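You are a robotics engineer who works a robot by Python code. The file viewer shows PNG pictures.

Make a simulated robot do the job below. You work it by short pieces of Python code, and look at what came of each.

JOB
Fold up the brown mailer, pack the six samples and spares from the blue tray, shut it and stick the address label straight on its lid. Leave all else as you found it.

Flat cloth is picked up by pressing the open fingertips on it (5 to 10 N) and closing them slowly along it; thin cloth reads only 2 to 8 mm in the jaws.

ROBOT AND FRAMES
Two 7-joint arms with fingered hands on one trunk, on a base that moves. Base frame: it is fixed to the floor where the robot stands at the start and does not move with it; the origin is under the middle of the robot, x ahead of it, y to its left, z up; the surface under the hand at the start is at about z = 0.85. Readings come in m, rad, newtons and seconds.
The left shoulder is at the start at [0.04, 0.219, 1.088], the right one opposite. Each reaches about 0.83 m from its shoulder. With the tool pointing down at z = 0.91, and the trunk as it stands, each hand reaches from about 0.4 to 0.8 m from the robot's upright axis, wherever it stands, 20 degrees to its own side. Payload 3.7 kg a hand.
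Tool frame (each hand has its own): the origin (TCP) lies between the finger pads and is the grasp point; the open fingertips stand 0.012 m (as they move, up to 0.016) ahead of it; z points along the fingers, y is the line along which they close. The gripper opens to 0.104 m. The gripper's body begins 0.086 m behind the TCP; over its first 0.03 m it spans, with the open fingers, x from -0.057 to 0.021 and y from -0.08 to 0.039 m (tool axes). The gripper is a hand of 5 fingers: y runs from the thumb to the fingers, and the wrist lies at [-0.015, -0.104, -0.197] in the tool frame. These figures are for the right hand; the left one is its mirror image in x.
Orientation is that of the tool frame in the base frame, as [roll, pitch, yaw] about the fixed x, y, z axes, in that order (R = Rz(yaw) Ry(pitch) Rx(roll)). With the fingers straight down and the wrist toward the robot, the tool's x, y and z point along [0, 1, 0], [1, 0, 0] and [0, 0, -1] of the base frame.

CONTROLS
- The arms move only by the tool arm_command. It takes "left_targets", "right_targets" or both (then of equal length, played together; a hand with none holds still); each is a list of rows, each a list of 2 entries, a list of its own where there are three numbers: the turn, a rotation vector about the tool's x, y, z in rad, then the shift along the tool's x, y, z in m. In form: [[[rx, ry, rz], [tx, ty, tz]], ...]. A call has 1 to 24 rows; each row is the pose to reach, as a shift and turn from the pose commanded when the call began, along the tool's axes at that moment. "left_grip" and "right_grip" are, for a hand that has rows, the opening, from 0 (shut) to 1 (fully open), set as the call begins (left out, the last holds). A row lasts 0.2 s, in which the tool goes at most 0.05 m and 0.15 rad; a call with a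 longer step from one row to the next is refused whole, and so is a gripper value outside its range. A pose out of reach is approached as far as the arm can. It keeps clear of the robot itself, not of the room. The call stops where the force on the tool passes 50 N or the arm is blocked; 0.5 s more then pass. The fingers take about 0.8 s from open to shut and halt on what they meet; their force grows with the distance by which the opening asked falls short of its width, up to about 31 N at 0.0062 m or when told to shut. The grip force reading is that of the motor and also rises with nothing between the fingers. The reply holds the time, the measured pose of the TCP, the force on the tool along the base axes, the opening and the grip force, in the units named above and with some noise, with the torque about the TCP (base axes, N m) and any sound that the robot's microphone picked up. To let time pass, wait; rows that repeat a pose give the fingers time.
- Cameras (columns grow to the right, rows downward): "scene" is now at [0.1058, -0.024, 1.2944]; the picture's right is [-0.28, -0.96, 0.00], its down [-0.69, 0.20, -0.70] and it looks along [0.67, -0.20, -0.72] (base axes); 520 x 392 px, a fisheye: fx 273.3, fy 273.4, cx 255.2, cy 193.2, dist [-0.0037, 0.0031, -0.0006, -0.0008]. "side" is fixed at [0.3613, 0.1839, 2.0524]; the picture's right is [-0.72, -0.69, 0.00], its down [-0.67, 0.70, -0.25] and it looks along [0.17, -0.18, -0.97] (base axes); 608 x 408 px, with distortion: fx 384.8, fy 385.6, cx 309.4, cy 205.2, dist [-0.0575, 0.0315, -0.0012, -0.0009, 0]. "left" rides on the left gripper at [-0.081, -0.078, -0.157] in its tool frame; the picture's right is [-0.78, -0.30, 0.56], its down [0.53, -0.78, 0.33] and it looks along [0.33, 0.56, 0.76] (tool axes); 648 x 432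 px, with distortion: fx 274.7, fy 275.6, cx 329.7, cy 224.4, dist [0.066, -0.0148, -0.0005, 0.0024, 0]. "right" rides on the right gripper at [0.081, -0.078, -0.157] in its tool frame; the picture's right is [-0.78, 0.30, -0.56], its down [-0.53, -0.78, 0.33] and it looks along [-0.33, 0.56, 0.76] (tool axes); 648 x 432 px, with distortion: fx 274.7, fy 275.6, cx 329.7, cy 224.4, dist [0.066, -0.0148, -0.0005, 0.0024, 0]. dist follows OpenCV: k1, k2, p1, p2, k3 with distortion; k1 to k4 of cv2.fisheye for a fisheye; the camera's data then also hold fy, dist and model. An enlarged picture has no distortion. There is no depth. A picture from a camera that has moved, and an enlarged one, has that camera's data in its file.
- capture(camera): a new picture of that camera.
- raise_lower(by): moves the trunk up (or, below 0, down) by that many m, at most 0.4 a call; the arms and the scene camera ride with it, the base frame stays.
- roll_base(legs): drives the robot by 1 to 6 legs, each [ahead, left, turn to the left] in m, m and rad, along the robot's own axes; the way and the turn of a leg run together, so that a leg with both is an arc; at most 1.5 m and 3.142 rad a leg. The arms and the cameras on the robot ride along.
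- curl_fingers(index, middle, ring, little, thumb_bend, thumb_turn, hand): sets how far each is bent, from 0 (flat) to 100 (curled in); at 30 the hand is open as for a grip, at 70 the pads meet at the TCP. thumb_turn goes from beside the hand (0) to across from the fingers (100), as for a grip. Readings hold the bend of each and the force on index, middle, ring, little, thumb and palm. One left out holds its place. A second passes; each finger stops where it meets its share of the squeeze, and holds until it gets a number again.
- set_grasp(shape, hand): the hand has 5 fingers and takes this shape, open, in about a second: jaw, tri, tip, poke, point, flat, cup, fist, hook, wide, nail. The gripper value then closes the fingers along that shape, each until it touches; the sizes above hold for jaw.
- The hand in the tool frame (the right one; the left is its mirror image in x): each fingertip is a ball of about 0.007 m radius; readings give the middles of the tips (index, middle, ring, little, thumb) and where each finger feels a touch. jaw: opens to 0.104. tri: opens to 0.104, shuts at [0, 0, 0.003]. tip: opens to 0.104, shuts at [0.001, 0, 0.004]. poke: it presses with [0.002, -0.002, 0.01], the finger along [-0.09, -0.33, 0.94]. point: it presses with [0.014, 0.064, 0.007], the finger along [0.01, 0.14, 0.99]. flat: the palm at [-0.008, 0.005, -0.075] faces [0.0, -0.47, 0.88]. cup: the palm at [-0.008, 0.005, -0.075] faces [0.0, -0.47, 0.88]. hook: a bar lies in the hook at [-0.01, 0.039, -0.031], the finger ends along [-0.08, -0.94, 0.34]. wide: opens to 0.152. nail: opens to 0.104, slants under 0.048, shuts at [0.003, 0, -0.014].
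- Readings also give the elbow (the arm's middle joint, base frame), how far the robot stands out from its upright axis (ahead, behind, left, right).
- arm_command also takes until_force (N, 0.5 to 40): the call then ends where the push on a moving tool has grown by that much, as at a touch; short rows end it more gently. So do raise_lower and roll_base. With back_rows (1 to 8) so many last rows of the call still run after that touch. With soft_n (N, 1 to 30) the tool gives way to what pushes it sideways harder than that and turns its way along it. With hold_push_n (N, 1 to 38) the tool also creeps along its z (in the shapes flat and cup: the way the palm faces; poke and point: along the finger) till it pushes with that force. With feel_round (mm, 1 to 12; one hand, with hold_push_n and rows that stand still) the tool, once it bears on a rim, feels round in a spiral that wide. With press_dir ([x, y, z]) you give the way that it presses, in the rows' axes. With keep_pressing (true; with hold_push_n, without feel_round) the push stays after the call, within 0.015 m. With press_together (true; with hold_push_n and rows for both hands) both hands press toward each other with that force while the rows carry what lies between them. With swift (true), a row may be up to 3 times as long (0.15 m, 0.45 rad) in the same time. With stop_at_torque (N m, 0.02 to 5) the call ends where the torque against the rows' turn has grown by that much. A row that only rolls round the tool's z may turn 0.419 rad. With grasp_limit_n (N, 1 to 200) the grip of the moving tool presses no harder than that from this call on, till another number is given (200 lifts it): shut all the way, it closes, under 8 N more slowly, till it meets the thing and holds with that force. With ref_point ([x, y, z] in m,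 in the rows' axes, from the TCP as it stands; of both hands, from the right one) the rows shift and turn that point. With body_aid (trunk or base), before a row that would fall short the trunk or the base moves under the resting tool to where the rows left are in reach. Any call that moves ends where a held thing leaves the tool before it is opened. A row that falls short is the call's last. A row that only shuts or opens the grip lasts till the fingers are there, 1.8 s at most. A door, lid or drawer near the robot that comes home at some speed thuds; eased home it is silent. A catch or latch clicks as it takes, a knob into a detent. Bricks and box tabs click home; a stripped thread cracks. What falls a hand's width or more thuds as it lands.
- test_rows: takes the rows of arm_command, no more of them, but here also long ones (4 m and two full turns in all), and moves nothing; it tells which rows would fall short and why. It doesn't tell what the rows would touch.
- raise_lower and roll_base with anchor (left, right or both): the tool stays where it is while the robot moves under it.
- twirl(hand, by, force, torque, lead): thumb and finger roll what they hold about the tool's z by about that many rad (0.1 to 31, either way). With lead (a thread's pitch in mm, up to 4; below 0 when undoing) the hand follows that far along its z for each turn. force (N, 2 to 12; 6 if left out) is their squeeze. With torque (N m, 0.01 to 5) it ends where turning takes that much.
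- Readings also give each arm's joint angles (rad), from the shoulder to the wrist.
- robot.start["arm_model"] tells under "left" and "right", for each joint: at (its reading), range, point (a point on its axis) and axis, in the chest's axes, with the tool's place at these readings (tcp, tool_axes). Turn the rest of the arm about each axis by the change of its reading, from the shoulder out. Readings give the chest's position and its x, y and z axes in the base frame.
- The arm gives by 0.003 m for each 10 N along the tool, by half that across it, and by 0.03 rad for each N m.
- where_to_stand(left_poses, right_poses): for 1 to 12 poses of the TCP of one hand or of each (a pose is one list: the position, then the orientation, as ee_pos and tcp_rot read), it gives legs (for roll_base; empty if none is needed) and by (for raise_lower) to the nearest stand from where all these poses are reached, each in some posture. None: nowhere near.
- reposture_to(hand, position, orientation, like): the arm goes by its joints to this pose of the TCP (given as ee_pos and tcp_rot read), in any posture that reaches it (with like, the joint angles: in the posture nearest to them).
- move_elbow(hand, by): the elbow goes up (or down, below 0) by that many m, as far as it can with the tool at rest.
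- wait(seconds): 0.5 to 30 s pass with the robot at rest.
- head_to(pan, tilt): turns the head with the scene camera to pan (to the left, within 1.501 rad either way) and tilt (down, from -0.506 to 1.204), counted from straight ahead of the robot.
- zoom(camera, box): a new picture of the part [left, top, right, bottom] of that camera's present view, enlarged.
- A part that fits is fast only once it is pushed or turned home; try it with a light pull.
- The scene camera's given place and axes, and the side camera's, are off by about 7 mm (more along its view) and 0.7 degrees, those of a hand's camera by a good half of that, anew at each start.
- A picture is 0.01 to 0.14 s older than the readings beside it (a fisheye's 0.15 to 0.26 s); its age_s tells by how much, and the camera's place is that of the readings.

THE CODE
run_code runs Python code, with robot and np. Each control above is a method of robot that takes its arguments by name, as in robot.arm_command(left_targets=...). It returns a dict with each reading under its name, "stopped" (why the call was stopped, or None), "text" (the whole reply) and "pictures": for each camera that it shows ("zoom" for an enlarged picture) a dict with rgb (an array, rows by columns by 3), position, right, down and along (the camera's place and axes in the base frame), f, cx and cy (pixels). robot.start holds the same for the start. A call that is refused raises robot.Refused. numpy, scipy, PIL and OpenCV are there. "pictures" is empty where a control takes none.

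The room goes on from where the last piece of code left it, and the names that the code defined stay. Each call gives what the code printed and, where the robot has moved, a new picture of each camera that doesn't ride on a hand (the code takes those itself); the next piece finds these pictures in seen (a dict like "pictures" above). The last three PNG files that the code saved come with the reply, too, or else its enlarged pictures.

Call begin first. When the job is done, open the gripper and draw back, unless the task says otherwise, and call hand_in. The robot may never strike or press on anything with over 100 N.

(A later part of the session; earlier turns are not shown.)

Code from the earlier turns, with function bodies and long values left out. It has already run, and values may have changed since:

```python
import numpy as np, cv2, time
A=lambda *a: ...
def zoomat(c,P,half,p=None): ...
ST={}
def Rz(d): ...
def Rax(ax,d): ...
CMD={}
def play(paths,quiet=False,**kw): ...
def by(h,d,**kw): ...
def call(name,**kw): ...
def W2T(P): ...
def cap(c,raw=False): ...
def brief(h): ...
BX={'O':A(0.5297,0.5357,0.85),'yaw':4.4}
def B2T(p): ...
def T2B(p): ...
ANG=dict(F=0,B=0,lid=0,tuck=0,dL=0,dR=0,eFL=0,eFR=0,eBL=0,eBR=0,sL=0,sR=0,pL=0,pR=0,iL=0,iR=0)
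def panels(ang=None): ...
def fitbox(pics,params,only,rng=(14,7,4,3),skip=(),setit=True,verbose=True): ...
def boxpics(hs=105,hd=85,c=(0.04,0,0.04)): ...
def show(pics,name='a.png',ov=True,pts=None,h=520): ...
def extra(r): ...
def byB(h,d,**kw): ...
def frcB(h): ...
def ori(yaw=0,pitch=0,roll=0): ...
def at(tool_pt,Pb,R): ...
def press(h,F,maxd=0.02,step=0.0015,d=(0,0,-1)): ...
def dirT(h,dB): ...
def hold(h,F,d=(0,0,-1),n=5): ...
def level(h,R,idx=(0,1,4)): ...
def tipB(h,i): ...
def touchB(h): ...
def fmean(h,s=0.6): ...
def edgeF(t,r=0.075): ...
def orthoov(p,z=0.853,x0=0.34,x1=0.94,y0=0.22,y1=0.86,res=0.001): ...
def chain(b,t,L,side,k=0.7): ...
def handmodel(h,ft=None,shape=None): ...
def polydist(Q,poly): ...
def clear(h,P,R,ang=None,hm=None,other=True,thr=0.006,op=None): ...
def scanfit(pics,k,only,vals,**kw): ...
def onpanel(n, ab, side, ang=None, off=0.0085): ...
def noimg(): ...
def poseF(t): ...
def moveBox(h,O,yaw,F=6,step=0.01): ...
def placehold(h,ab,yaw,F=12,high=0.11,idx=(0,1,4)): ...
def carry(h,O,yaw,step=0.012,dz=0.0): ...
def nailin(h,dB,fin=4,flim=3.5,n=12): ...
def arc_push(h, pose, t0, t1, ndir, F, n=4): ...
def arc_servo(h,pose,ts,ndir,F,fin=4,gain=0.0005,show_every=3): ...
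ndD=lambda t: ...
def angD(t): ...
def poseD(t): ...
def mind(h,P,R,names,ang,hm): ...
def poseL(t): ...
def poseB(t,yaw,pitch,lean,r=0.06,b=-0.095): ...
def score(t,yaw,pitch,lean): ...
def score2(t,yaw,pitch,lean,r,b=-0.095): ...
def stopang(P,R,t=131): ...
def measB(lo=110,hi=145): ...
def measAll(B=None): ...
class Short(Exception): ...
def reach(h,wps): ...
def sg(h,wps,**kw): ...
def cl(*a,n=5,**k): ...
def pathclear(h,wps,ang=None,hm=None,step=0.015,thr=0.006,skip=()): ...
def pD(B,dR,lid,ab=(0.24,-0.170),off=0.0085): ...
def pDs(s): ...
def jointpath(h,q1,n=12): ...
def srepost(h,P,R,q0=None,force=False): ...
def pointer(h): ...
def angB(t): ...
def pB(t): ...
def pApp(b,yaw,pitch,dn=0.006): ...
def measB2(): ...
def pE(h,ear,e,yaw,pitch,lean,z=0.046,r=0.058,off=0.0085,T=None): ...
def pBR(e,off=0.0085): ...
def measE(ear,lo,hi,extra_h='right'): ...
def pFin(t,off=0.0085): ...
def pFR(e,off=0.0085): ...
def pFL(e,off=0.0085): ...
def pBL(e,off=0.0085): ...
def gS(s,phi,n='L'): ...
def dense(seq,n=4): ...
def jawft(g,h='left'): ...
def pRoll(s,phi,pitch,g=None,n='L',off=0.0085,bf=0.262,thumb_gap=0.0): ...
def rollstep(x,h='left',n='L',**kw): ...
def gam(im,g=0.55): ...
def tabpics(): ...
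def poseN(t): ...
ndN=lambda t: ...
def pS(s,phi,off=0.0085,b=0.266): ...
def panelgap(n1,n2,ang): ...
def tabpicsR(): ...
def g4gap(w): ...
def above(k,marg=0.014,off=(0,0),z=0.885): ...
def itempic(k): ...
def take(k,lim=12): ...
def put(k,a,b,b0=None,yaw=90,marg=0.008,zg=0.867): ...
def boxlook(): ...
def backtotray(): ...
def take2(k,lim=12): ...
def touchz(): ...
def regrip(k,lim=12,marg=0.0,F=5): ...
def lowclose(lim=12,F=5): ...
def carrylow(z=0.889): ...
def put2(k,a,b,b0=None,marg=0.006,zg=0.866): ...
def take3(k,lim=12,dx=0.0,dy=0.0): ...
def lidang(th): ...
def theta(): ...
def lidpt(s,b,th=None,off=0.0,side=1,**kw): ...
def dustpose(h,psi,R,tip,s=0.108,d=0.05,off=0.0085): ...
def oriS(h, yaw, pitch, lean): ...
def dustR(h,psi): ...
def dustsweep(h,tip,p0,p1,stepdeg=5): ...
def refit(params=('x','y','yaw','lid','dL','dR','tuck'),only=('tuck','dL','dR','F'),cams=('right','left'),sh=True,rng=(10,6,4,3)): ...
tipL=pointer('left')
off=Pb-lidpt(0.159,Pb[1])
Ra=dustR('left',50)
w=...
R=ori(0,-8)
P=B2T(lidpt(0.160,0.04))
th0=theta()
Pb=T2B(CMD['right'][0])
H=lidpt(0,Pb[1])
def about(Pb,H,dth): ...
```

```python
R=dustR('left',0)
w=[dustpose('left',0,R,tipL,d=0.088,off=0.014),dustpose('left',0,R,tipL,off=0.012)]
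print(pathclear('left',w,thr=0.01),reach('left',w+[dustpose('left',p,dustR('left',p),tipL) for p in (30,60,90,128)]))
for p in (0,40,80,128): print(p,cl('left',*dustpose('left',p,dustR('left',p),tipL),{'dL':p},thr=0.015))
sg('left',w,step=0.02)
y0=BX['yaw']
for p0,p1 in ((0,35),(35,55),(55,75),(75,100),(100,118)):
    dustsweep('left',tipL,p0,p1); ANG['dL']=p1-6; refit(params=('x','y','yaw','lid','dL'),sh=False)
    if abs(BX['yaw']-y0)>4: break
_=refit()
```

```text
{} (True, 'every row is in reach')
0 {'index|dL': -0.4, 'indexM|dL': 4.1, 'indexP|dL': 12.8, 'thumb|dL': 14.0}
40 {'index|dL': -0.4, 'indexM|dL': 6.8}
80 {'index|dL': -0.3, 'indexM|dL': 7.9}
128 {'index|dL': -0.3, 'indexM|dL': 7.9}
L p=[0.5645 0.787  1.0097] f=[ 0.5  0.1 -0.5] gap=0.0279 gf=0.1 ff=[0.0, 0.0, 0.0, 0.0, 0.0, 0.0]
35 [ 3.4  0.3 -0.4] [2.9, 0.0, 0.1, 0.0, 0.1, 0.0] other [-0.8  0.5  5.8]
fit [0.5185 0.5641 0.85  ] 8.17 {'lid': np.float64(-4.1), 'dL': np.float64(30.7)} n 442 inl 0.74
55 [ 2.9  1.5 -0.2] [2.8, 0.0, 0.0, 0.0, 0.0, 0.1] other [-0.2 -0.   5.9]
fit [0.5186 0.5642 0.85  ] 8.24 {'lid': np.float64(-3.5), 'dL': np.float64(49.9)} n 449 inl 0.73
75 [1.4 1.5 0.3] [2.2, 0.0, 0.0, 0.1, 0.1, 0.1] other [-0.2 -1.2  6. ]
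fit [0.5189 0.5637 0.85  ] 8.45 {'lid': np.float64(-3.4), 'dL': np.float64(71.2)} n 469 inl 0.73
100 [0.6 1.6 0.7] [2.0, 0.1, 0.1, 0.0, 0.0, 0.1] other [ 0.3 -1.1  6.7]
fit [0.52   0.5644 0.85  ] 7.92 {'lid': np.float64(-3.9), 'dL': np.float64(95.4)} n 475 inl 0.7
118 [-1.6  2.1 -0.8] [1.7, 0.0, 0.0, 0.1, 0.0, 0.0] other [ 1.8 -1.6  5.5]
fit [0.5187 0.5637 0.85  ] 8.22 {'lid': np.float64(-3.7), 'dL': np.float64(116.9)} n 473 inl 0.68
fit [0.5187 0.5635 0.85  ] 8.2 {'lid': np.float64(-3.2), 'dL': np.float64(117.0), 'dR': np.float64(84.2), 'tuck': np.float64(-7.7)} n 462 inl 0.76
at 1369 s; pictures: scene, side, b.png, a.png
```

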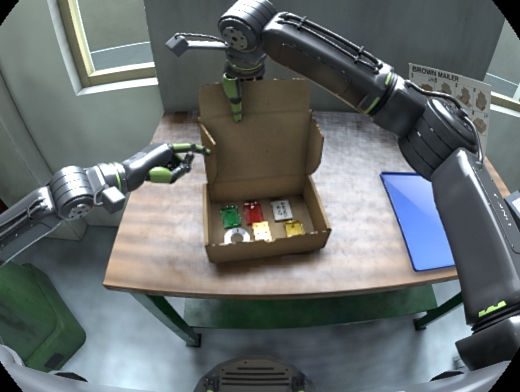

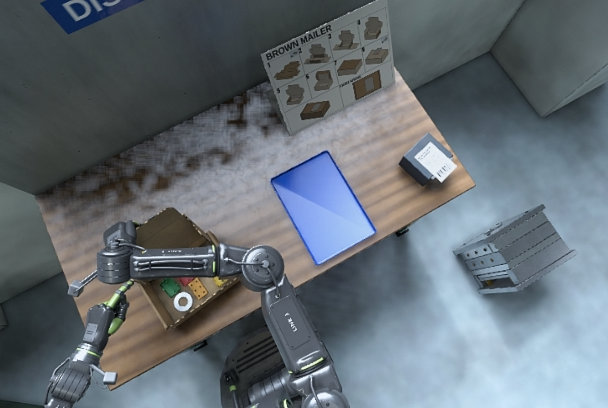

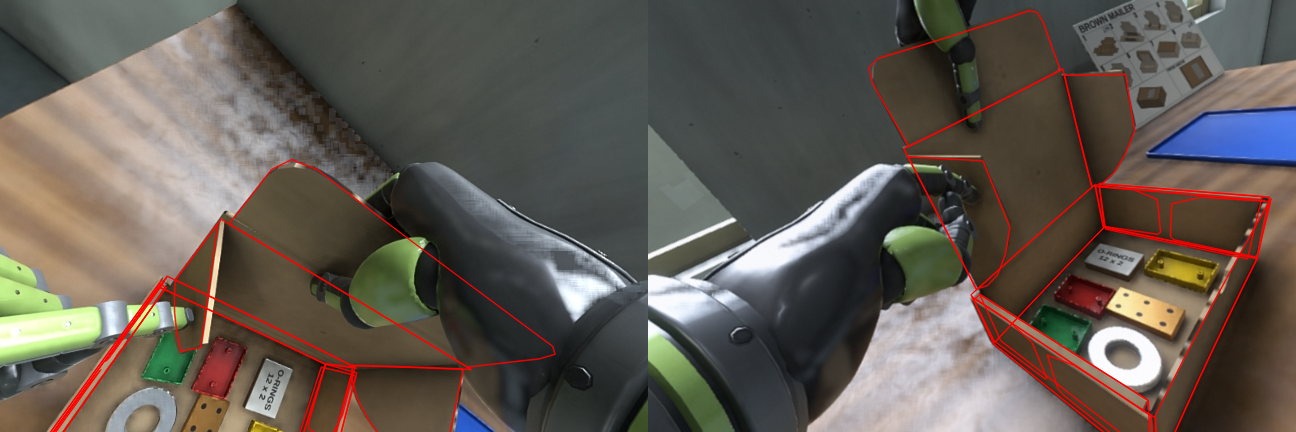

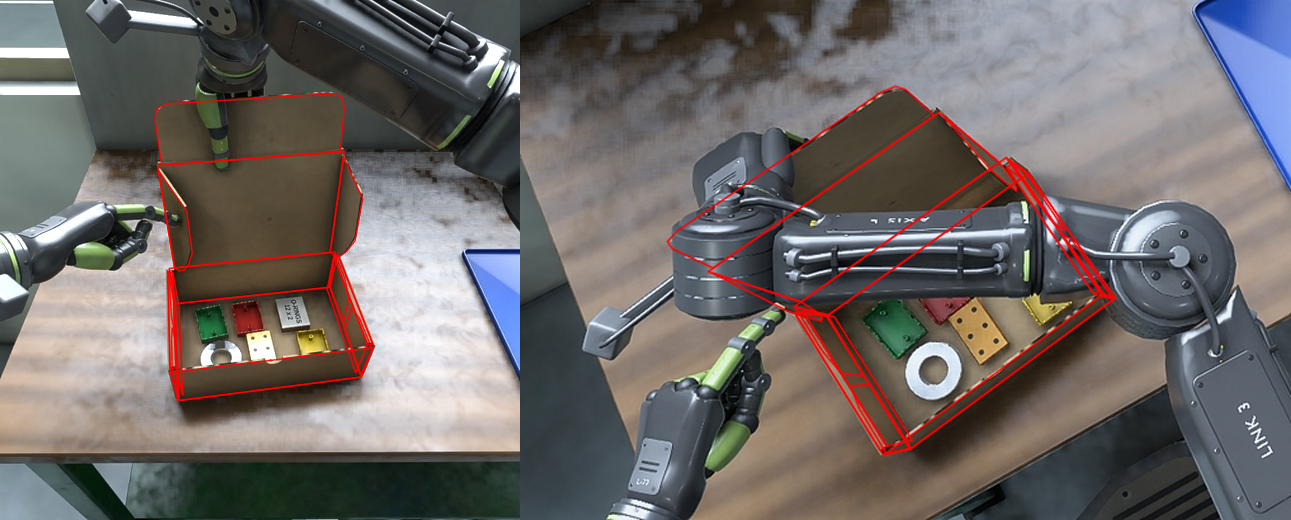

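```python
dustsweep('left',tipL,118,126); ANG['dL']=124; refit(params=('dL','yaw','y'),sh=False)
mx=ANG['dL']
dustsweep('left',tipL,126,68)
pics=list(boxpics(c=(0.05,0,0.10)))+[cap('right'),cap('left')]
scanfit(pics,'dL',['dL'],np.arange(60,110,1.0)); _=refit(params=('dL','yaw','x','y'))
print(mx,ANG['dL'])
```

```text
126 [-0.1  2.4 -0.1] [2.2, 0.0, 0.0, 0.0, 0.0, 0.1] other [ 1.2 -0.5  7.1]
fit [0.5187 0.564  0.85  ] 8.01 {'dL': np.float64(124.0)} n 450 inl 0.76
68 [1.  0.5 0.6] [0.0, 0.0, 0.1, 0.1, 0.1, 0.0] other [ 0.6 -1.2  5.6]
scan dL 82.0 1.778 median 1.089
fit [0.5194 0.5635 0.85  ] 8.27 {'dL': np.float64(80.4)} n 464 inl 0.73
123.990527526008 80.43569059217549
at 1373 s; pictures: scene, side, b.png, a.png
```

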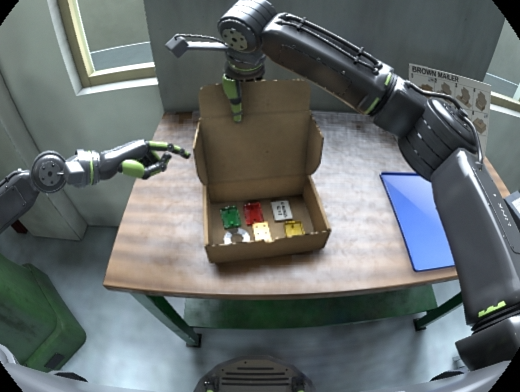

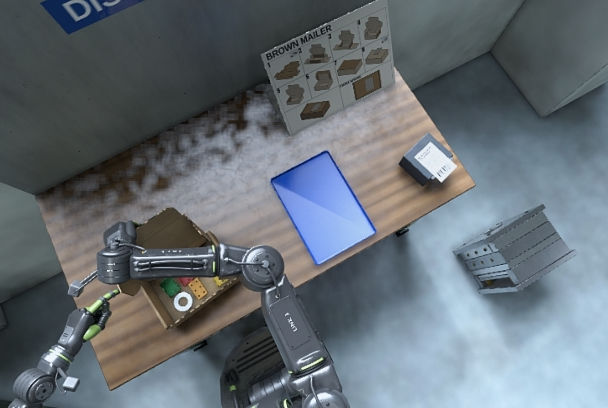

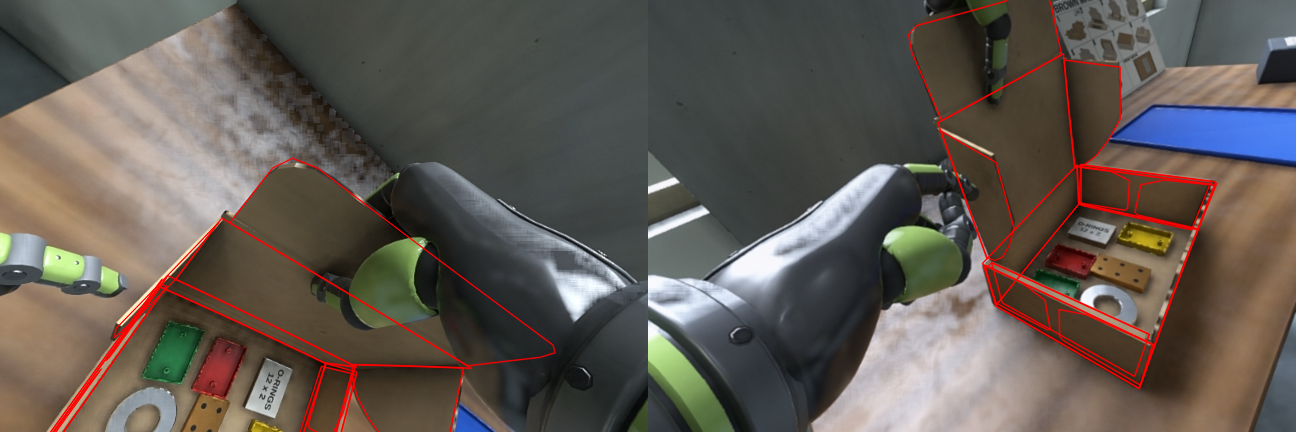

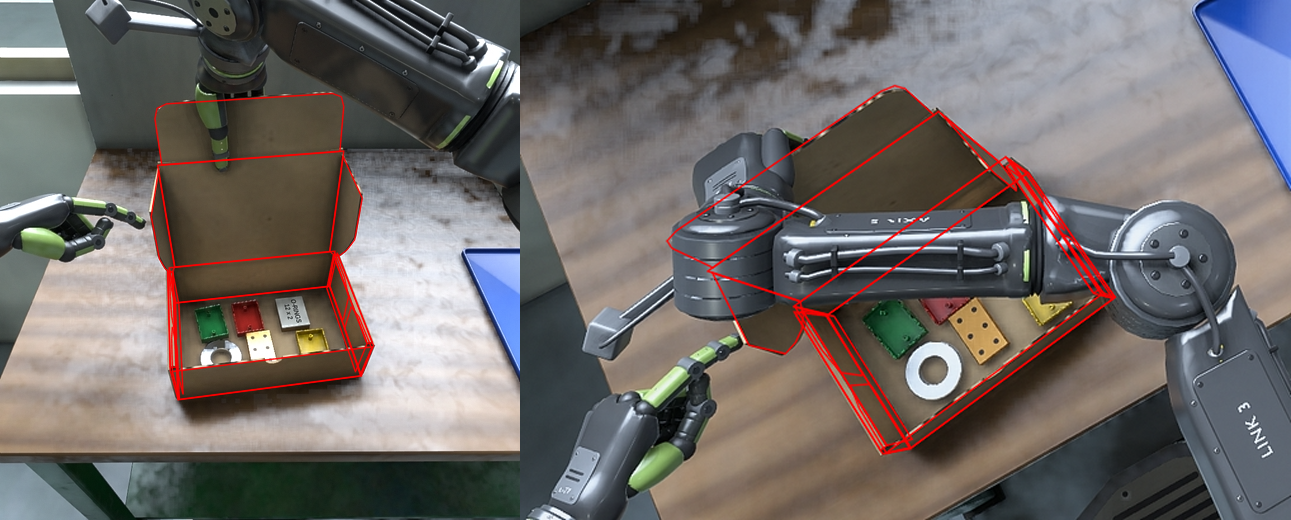

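```python
dustsweep('left',tipL,68,130.5); ANG['dL']=128; refit(params=('dL','yaw','y'),sh=False)
mx=ANG['dL']
dustsweep('left',tipL,130.5,70)
pics=list(boxpics(c=(0.05,0,0.10)))+[cap('right'),cap('left')]
scanfit(pics,'dL',['dL'],np.arange(60,110,1.0)); _=refit(params=('dL','yaw','x','y'),sh=False)
print(mx,ANG['dL'])
z=zoomat('left',B2T([0.08,0.115,0.085]),60); z2=zoomat('right',B2T([0.08,0.115,0.085]),60); z3=zoomat('scene',B2T([0.08,-0.115,0.085]),25)
show([z,z2,z3],ov=False,h=400)
```

```text
130.5 [-0.3  2.  -0.9] [2.0, 0.0, 0.1, 0.0, 0.0, 0.0] other [ 1.2 -0.4  6.2]
fit [0.5194 0.5637 0.85  ] 8.07 {'dL': np.float64(132.0)} n 453 inl 0.75
70 [ 0.1 -0.2  0.1] [0.0, 0.0, 0.0, 0.0, 0.0, 0.0] other [ 1.  -1.4  5.8]
scan dL 89.0 1.829 median 1.001
fit [0.5193 0.5637 0.85  ] 8.16 {'dL': np.float64(86.6)} n 463 inl 0.75
131.99619585001417 86.5638634833139
at 1379 s; pictures: scene, side, a.png
```

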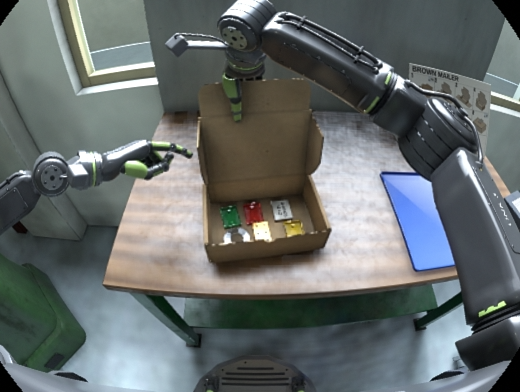

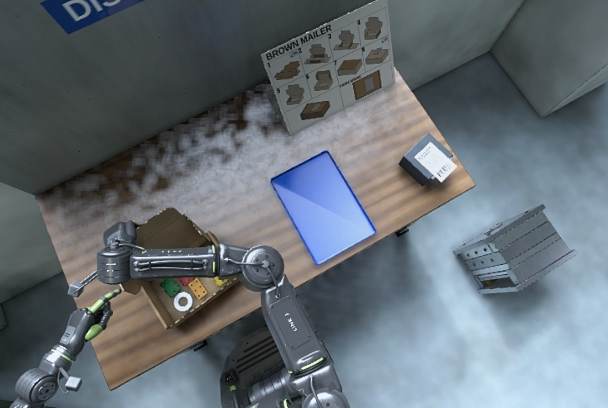

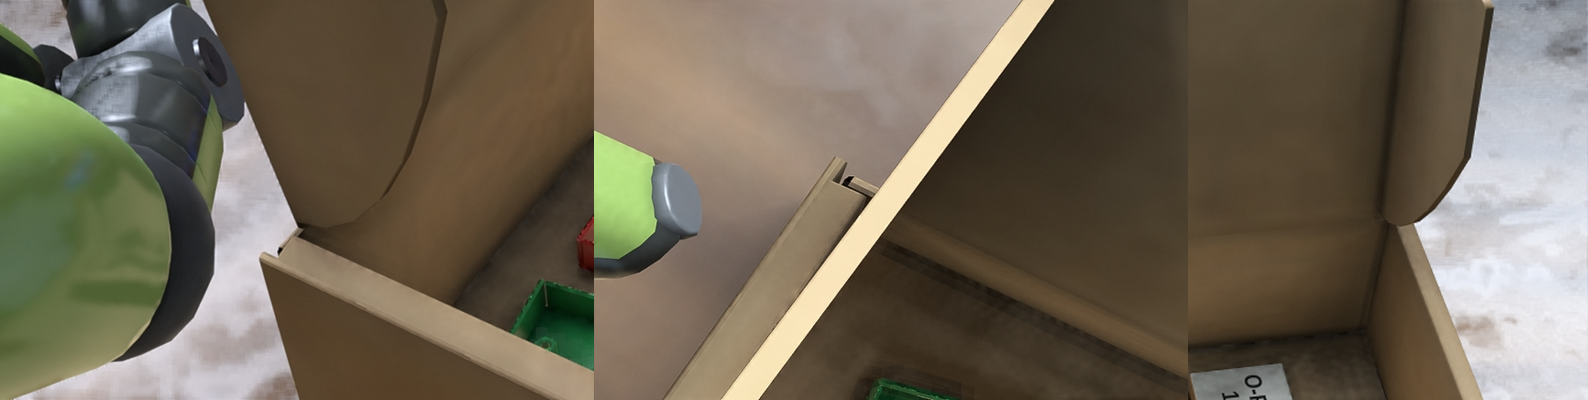

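```python
P,R=CMD['left']
sg('left',[(P+A(-0.02,0.06,0.01),R),(A(0.47,0.84,1.04),ori(-55,5))],step=0.03)
by('right',[0,0,0.002],quiet=True)
play({'right':[CMD['right']]*4},right_grip=0.6)
ANG['lid']=-12; refit(sh=False); print(theta())
def tuckpt(t,b,th=None,phi=None,side=1,off=0.0):
    g={}
    if th is not None: g['lid']=lidang(th)
    if phi is not None: g['tuck']=phi
    return onpanel('tuck',(0.315+t,b),side,g,off=off)
R=ori(0,-5); PC=A(0,-0.005,0.003)
P=at(PC,tuckpt(0.050,0.01),R)
sg('right',[(P,R)],step=0.012)
play({'right':[CMD['right']]*8},right_grip=0.0,grasp_limit_n=6,quiet=True)
play({'right':[CMD['right']]*4},right_grip=0.0,grasp_limit_n=16); print(ST['right_touch'])
_=refit(); print(theta())
wp=[(at(PC,tuckpt(0.05,0.01,92,ph),ori(0,pt)),ori(0,pt)) for ph,pt in ((15,15),(30,30),(45,42),(60,54),(80,68),(100,80))]
print(reach('right',wp))
for (ph,w) in zip((15,30,45,60,80,100),wp): print(ph,cl('right',*w,{'lid':lidang(92),'tuck':ph},thr=0.006,n=8))
```

```text
L p=[0.4696 0.8397 1.0397] f=[ 0.4  0.8 -0.4] gap=0.0275 gf=0.0 ff=[0.0, 0.0, 0.0, 0.0, 0.1, 0.1]
R p=[0.6255 0.6173 1.0818] f=[ 0.7 -0.1 -0.7] gap=0.0624 gf=0.0 ff=[0.0, 0.0, 0.0, 0.1, 0.0, 0.1]
fit [0.5185 0.5637 0.85  ] 8.17 {'lid': np.float64(-6.2), 'dL': np.float64(87.1), 'dR': np.float64(84.0), 'tuck': np.float64(-8.3)} n 440 inl 0.75
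100.09553210710844
R p=[0.6505 0.5927 1.132 ] f=[ 0.3 -0.2 -0.1] gap=0.0624 gf=0.1 ff=[0.1, 0.0, 0.1, 0.1, 0.0, 0.1]
R p=[0.6521 0.5924 1.1317] f=[ 0.4 -0.1 -0.1] gap=0.0002 gf=16.1 ff=[11.7, 2.6, 1.2, 1.9, 17.5, 0.0]
[[0.0064, -0.0042, 0.0029], [-0.0106, -0.0033, 0.0024], [-0.0269, -0.0031, -0.0006], [-0.043, -0.0015, -0.013], [0.0009, -0.0075, 0.0037]]
fit [0.5187 0.5628 0.85  ] 8.23 {'lid': np.float64(-5.7), 'dL': np.float64(87.5), 'dR': np.float64(85.6), 'tuck': np.float64(-8.9)} n 463 inl 0.79
99.57367914598585
(True, 'every row is in reach')
15 {'index|tuck': -2.6, 'middle|tuck': -2.0, 'little|tuck': -1.8, 'thumb|tuck': -1.5, 'ring|tuck': -1.5}
30 {'index|tuck': -2.6, 'middle|tuck': -2.0, 'little|tuck': -1.8, 'thumb|tuck': -1.5, 'ring|tuck': -1.5}
45 {'index|tuck': -2.6, 'middle|tuck': -2.0, 'thumb|tuck': -1.5, 'ring|tuck': -1.3, 'little|tuck': -1.0}
60 {'index|tuck': -2.6, 'middle|tuck': -2.0, 'thumb|tuck': -1.5, 'ring|tuck': -1.2, 'little|tuck': -0.3}
80 {'index|tuck': -2.7, 'middle|tuck': -2.1, 'thumb|tuck': -1.6, 'ring|tuck': -1.0, 'little|tuck': 1.1}
100 {'index|tuck': -2.9, 'middle|tuck': -2.3, 'thumb|tuck': -1.8, 'ring|tuck': -0.8, 'little|tuck': 2.8, 'thumbM|tuck': 4.0}
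at 1390 s; pictures: scene, side, b.png, a.png
```

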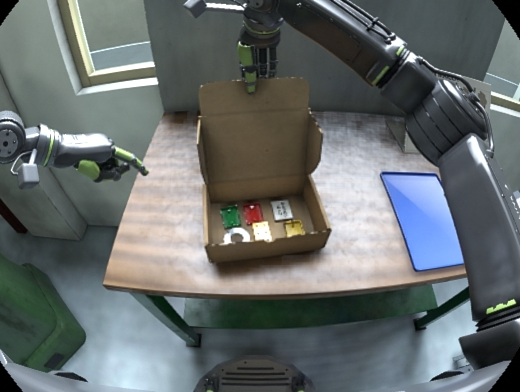

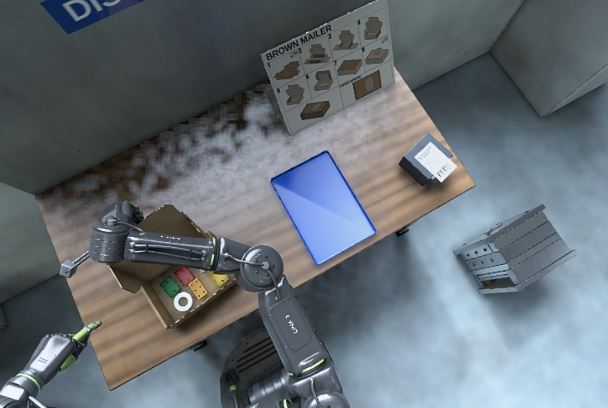

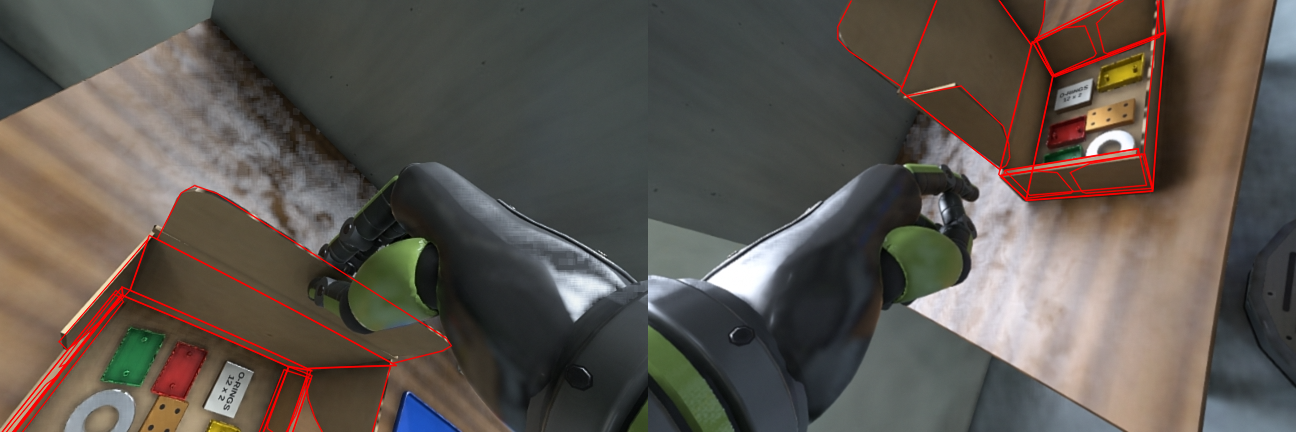

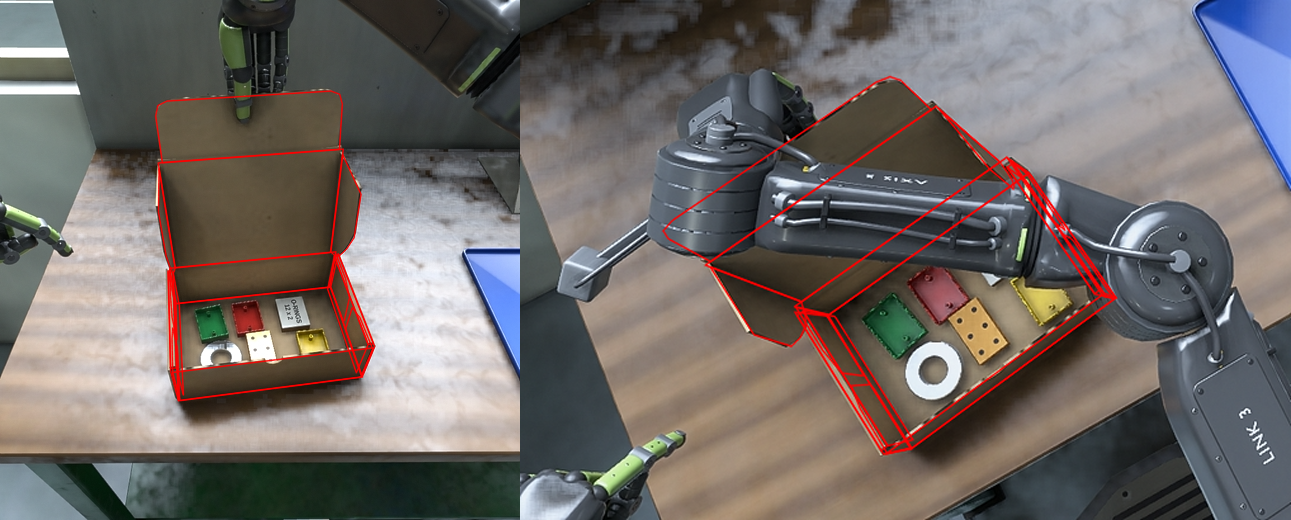

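```python
Pc=T2B(CMD['right'][0]+CMD['right'][1]@PC); TOFF=Pc-tuckpt(0.05,Pc[1]); print(Pc,TOFF); BB=Pc[1]
def tkpose(th,ph,pt,t=0.05,dz=0.0):
    R=ori(0,pt); return at(PC,tuckpt(t,BB,th,ph)+A(0,0,TOFF[2]+dz),R),R
def tkgo(th,ph,pt,n=5,dz=0.0,fit=True):
    global TK0
    path=[tkpose(*(A(TK0)+(A(th,ph,pt)-A(TK0))*k/n),dz=dz) for k in range(1,n+1)]
    r=play({'right':path},quiet=True); TK0=(th,ph,pt)
    call('wait',seconds=0.5); f=W2T(ST['right_mean force'])@Rz(BX['yaw'])
    print((th,ph,pt),'f',f.round(1),ST['right_finger forces'])
    if fit:
        ANG['lid']=lidang(th); ANG['tuck']=ph
        refit(params=('x','y','yaw','lid','tuck'),sh=False); print('   theta',round(theta(),1),'phi',round(ANG['tuck'],1))
    return f
TK0=(theta(),ANG['tuck'],-5)
tkgo(94,0,12); tkgo(90,10,28); tkgo(88,20,36)
_=refit(params=('lid','tuck'))
```

```text
[0.1306 0.0108 0.2793] [ 0.0014  0.     -0.0002]
(94, 0, 12) f [0.1 0.1 2.7] [13.0, 2.5, 1.1, 2.2, 18.9, 0.1]
fit [0.5189 0.5628 0.85  ] 8.36 {'lid': np.float64(0.2), 'tuck': np.float64(0.9)} n 435 inl 0.81
   theta 93.7 phi 0.9
(90, 10, 28) f [-0.6 -0.2  1.7] [8.6, 3.4, 2.0, 4.2, 18.5, 0.1]
fit [0.5191 0.5632 0.85  ] 8.41 {'lid': np.float64(4.5), 'tuck': np.float64(9.3)} n 393 inl 0.8
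   theta 89.4 phi 9.3
(88, 20, 36) f [-0.8 -1.4  4.1] [8.7, 4.0, 2.0, 4.4, 18.8, 0.0]
fit [0.5197 0.5639 0.85  ] 8.04 {'lid': np.float64(8.2), 'tuck': np.float64(13.2)} n 363 inl 0.77
   theta 85.7 phi 13.2
fit [0.5197 0.5639 0.85  ] 8.04 {'lid': np.float64(8.2), 'tuck': np.float64(13.2)} n 357 inl 0.75
at 1396 s; pictures: scene, side, b.png, a.png
```

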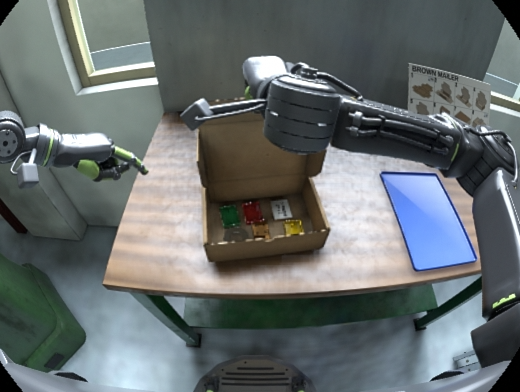

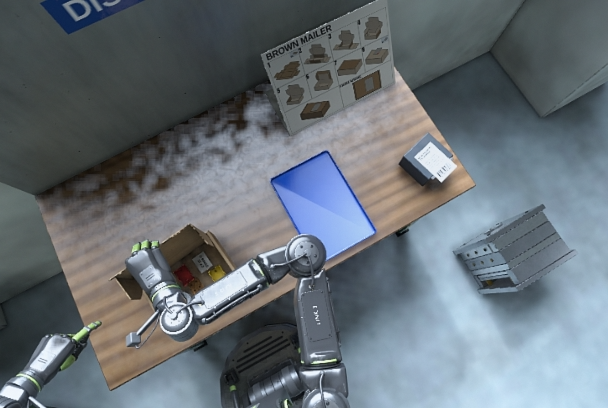

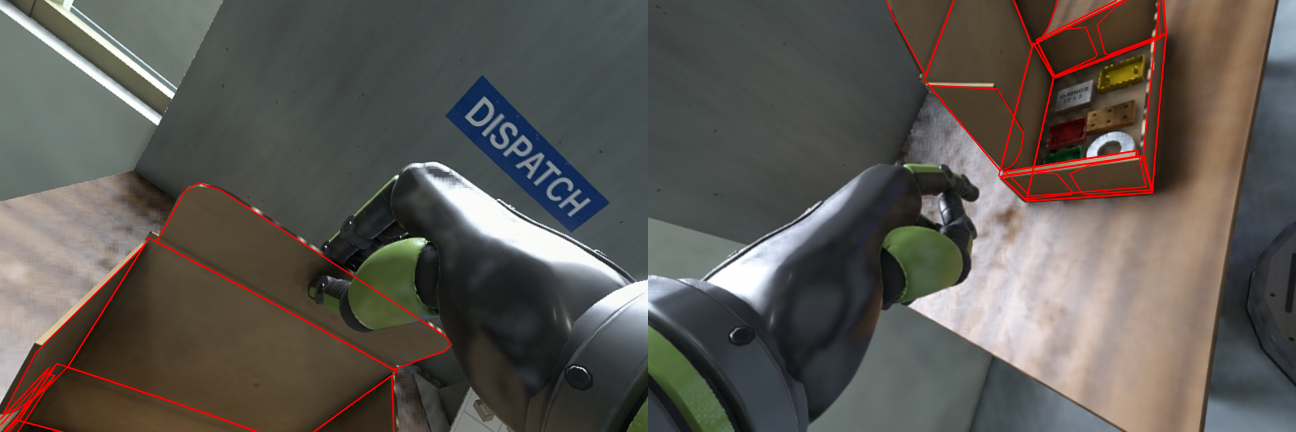

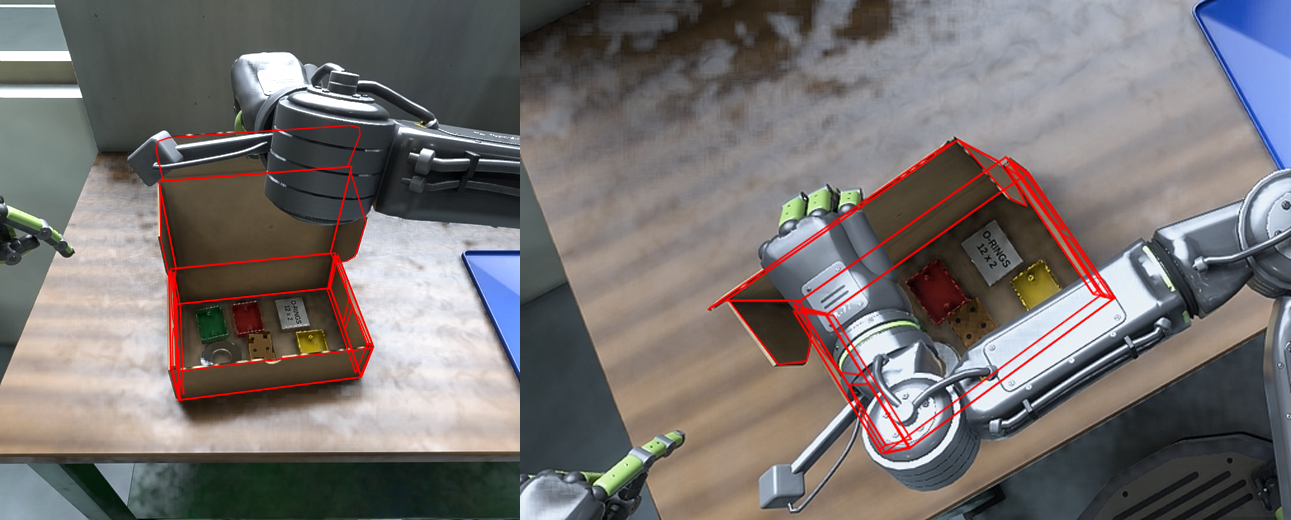

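```python
O0=BX['O'].copy()
for st in ((88,32,48),(88,45,58),(88,60,68),(88,75,76)):
    ok,t=reach('right',[tkpose(*st)])
    if not ok: print(t); break
    f=tkgo(*st)
    if abs(f[2])>16 or np.linalg.norm(BX['O']-O0)>0.008: break
_=refit(params=('lid','tuck'))
```

```text
(88, 32, 48) f [-1.  -1.6  3.5] [8.5, 4.2, 2.2, 4.9, 18.9, 0.0]
fit [0.5196 0.5643 0.85  ] 8.1 {'lid': np.float64(8.5), 'tuck': np.float64(24.1)} n 372 inl 0.78
   theta 85.3 phi 24.1
(88, 45, 58) f [-1.5 -1.6  4.5] [7.8, 5.5, 2.0, 4.7, 17.9, 0.0]
fit [0.5196 0.5642 0.85  ] 7.96 {'lid': np.float64(8.5), 'tuck': np.float64(36.2)} n 370 inl 0.79
   theta 85.4 phi 36.2
(88, 60, 68) f [-1.  -1.3  4.8] [7.0, 6.3, 3.1, 4.0, 16.7, 0.0]
fit [0.5195 0.5647 0.85  ] 7.98 {'lid': np.float64(8.2), 'tuck': np.float64(51.5)} n 403 inl 0.83
   theta 85.7 phi 51.5
(88, 75, 76) f [-1.3 -0.6  4.8] [7.5, 6.9, 3.1, 2.2, 15.6, 0.0]
fit [0.5196 0.564  0.85  ] 7.95 {'lid': np.float64(7.7), 'tuck': np.float64(68.4)} n 399 inl 0.75
   theta 86.2 phi 68.4
fit [0.5196 0.564  0.85  ] 7.95 {'lid': np.float64(7.8), 'tuck': np.float64(68.2)} n 399 inl 0.75
at 1404 s; pictures: scene, side, b.png, a.png
```

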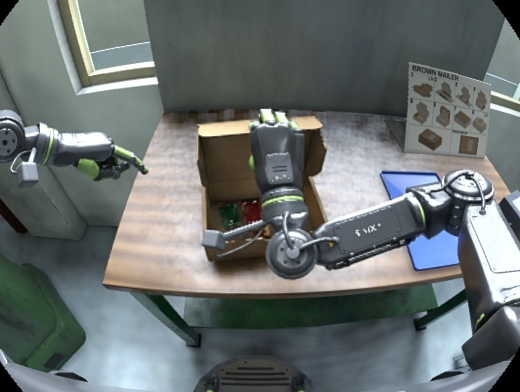

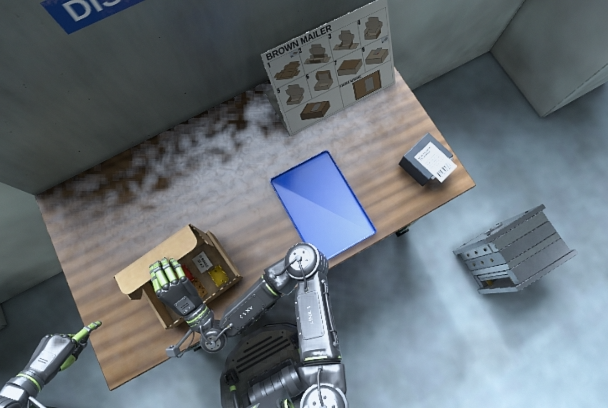

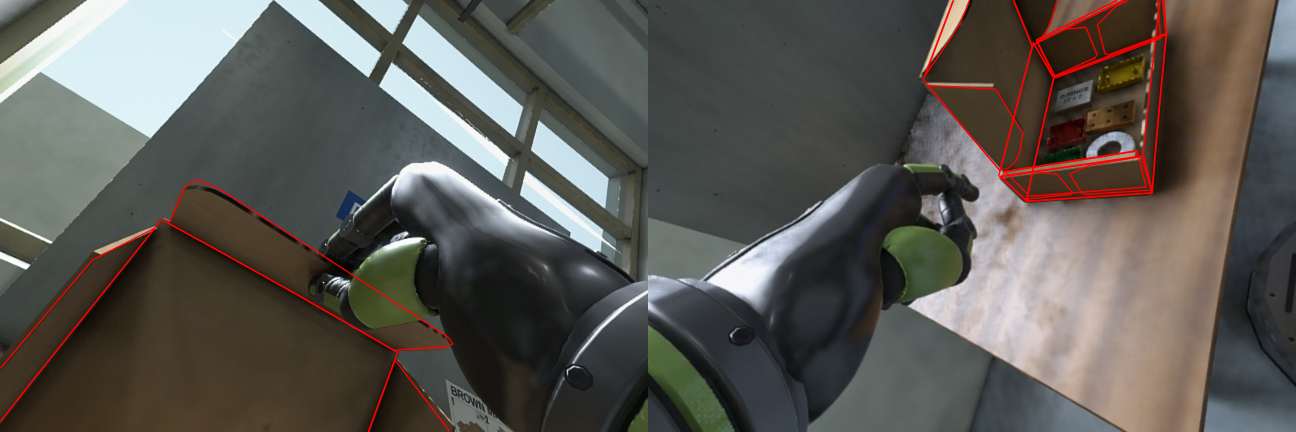

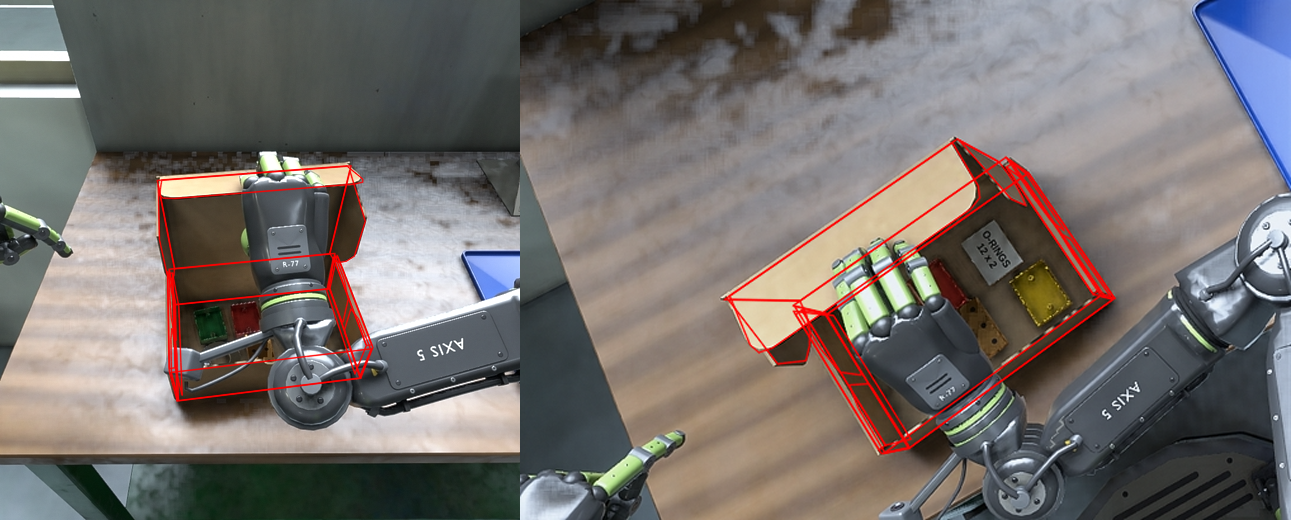

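```python
for st in ((88,90,82),(88,102,86)):
    ok,t=reach('right',[tkpose(*st)])
    if not ok: print(t); break
    print(cl('right',*tkpose(*st),{'lid':lidang(86),'tuck':st[1]-4},thr=0.01,n=8))
    f=tkgo(*st)
    if abs(f[2])>16 or np.linalg.norm(BX['O']-O0)>0.008: break
_=refit(params=('lid','tuck')); print(ST['right_joint angles'],ST['right_elbow'])
```

```text
{'middle|tuck': -3.1, 'index|tuck': -2.5, 'ring|tuck': -2.1, 'thumb|tuck': -1.5, 'little|tuck': 1.0, 'thumbM|tuck': 7.1, 'indexM|tuck': 9.8}
(88, 90, 82) f [-1.1 -0.2  5.3] [12.7, 7.0, 1.9, 0.0, 16.3, 0.1]
fit [0.5194 0.5645 0.85  ] 8.06 {'lid': np.float64(7.7), 'tuck': np.float64(84.4)} n 412 inl 0.8
   theta 86.1 phi 84.4
{'index|tuck': -5.3, 'middle|tuck': -3.9, 'ring|tuck': -2.2, 'thumb|tuck': -0.5, 'little|tuck': 0.1, 'thumbM|tuck': 5.2, 'indexM|tuck': 8.5}
(88, 102, 86) f [-0.8 -1.   7.1] [13.4, 9.5, 1.5, 0.0, 17.3, 0.0]
fit [0.5194 0.5641 0.85  ] 8.06 {'lid': np.float64(7.5), 'tuck': np.float64(95.9)} n 413 inl 0.82
   theta 86.4 phi 95.9
fit [0.5194 0.5641 0.85  ] 8.06 {'lid': np.float64(7.5), 'tuck': np.float64(95.9)} n 409 inl 0.82
[1.208, 0.391, -1.894, 1.974, -1.08, -1.709, 1.801] [0.4275, 0.1298, 1.072]
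at 1408 s; pictures: scene, side, b.png, a.png
```

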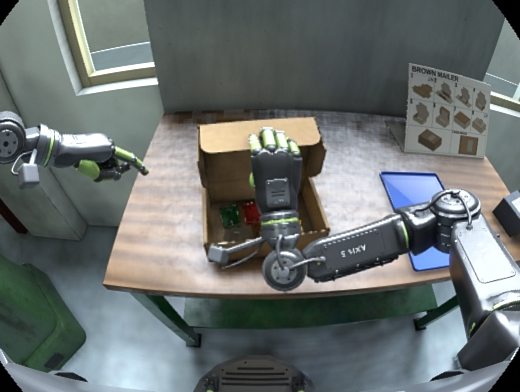

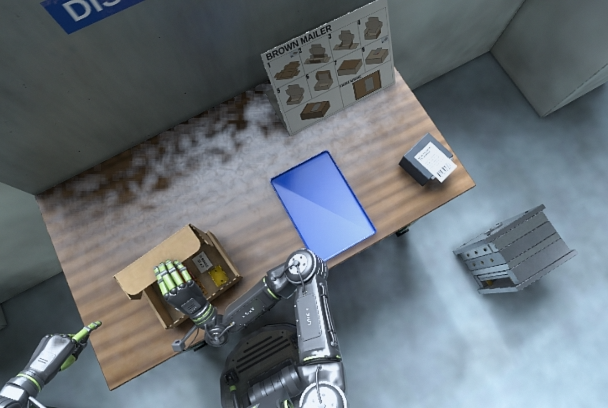

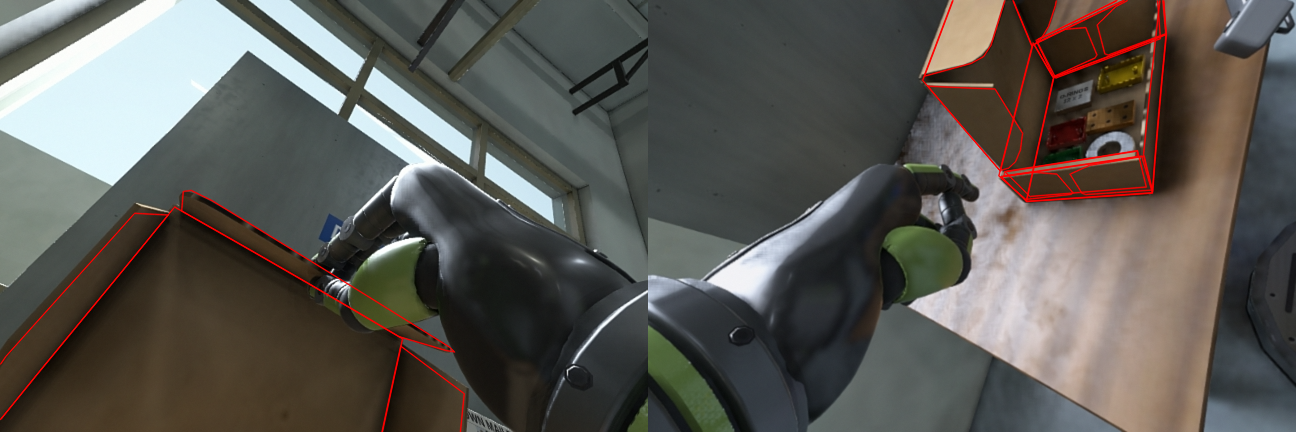

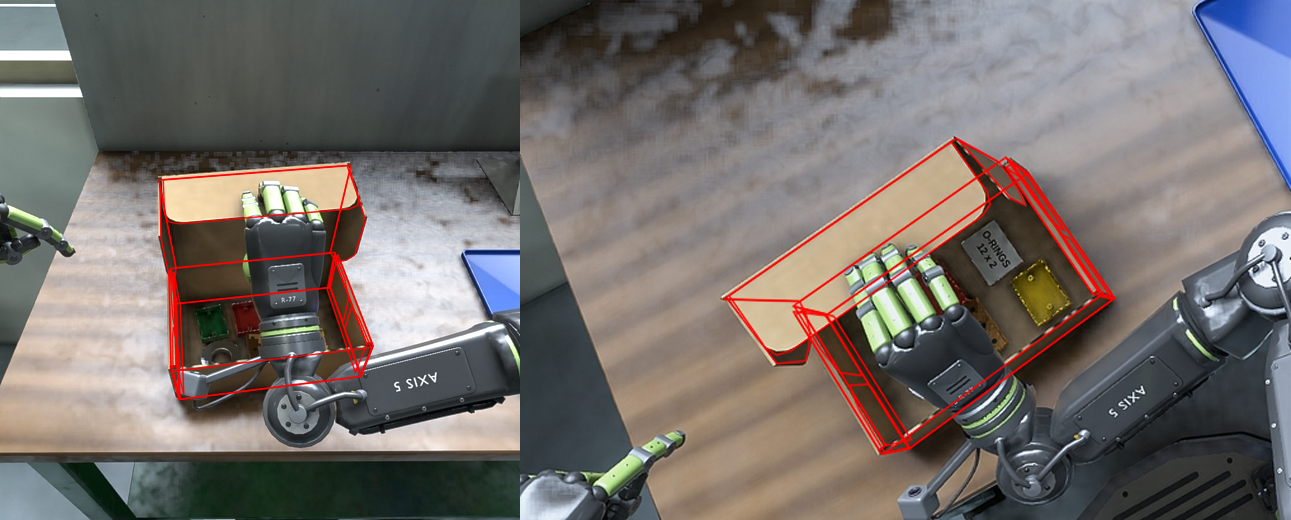

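```python
tkgo(88,64,62,n=8,fit=False)
play({'right':[CMD['right']]*4},right_grip=0.45)
P,R=CMD['right']
sg('right',[(P-R[:,2]*0.045,R)],step=0.012,grasp_limit_n=200)
ANG['tuck']=60; ANG['lid']=lidang(88)
w=[(A(0.50,0.45,1.16),ori(10,35)),(A(0.50,0.33,1.08),ori(55,5))]
print(pathclear('right',w,thr=0.02),reach('right',w))
sg('right',w,step=0.03)
pics=list(boxpics(c=(0.05,0,0.10)))+[cap('right'),cap('left')]
scanfit(pics,'tuck',['tuck'],np.arange(45,85,1.0)); _=refit(); print(theta())
```

```text
(88, 64, 62) f [-0.   0.2  0.7] [9.9, 6.4, 1.4, 0.0, 17.5, 0.0]
R p=[0.5527 0.5813 1.1104] f=[ 0.4 -1.   0.4] gap=0.0460 gf=0.0 ff=[0.0, 0.1, 0.0, 0.0, 0.0, 0.0]
R p=[0.5131 0.5743 1.1299] f=[ 0.3 -0.6 -0.1] gap=0.0460 gf=0.0 ff=[0.0, 0.0, 0.0, 0.0, 0.0, 0.0]
{} (False, 'right hand would fall short: row 1 (row 1: joint 4 at its end (1 is at the shoulder); short by 0.055 m and 0.209 rad; another posture of the arm reaches the last pose; with body_aid the robot looks for a place from which the rows are in reach)')
Traceback (most recent call last):
  File "code175", line 8, in <module>
    sg('right',w,step=0.03)
    ~~^^^^^^^^^^^^^^^^^^^^^
Short: right hand would fall short: row 1 (row 1: joint 4 at its end (1 is at the shoulder); short by 0.055 m and 0.209 rad; another posture of the arm reaches the last pose; with body_aid the robot looks for a place from which the rows are in reach)
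at 1413 s; pictures: scene, side
```

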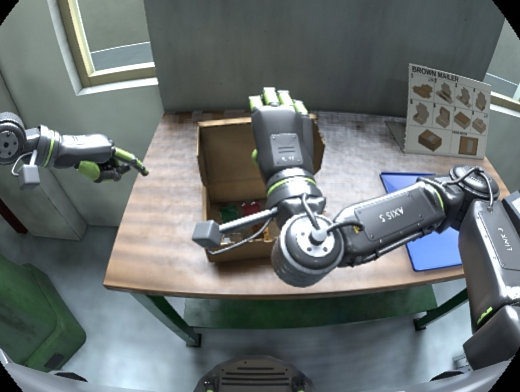

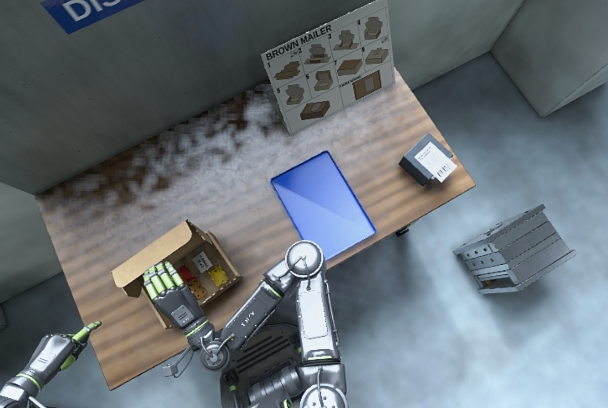

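```python
for w in ([(A(0.52,0.57,1.16),ori(0,25)),(A(0.53,0.47,1.15),ori(15,5)),(A(0.52,0.33,1.08),ori(50,0))],
          [(A(0.52,0.56,1.16),ori(10,30)),(A(0.53,0.47,1.15),ori(35,10)),(A(0.52,0.33,1.08),ori(55,0))]):
    ok=reach('right',w); print(pathclear('right',w,thr=0.02),ok)
    if ok[0]: sg('right',w,step=0.03); break
print(ST['right_joint angles'])
pics=list(boxpics(c=(0.05,0,0.10)))+[cap('right'),cap('left')]
scanfit(pics,'tuck',['tuck'],np.arange(45,85,1.0)); _=refit(); print(theta())
```

```text
{'index|tuck': 10.7, 'middle|tuck': 16.6, 'indexM|tuck': 17.0} (True, 'every row is in reach')
R p=[0.518  0.3276 1.078 ] f=[ 0.1 -0.1  1.5] gap=0.0460 gf=0.0 ff=[0.1, 0.0, 0.0, 0.0, 0.0, 0.0]
[1.141, 0.991, -0.677, 1.78, 1.651, -1.517, -0.312]
scan tuck 48.0 1.194 median 0.655
fit [0.5196 0.5647 0.85  ] 8.09 {'lid': np.float64(3.3), 'dL': np.float64(86.1), 'dR': np.float64(85.1), 'tuck': np.float64(60.4)} n 507 inl 0.78
90.60488464547745
at 1417 s; pictures: scene, side, b.png, a.png
```

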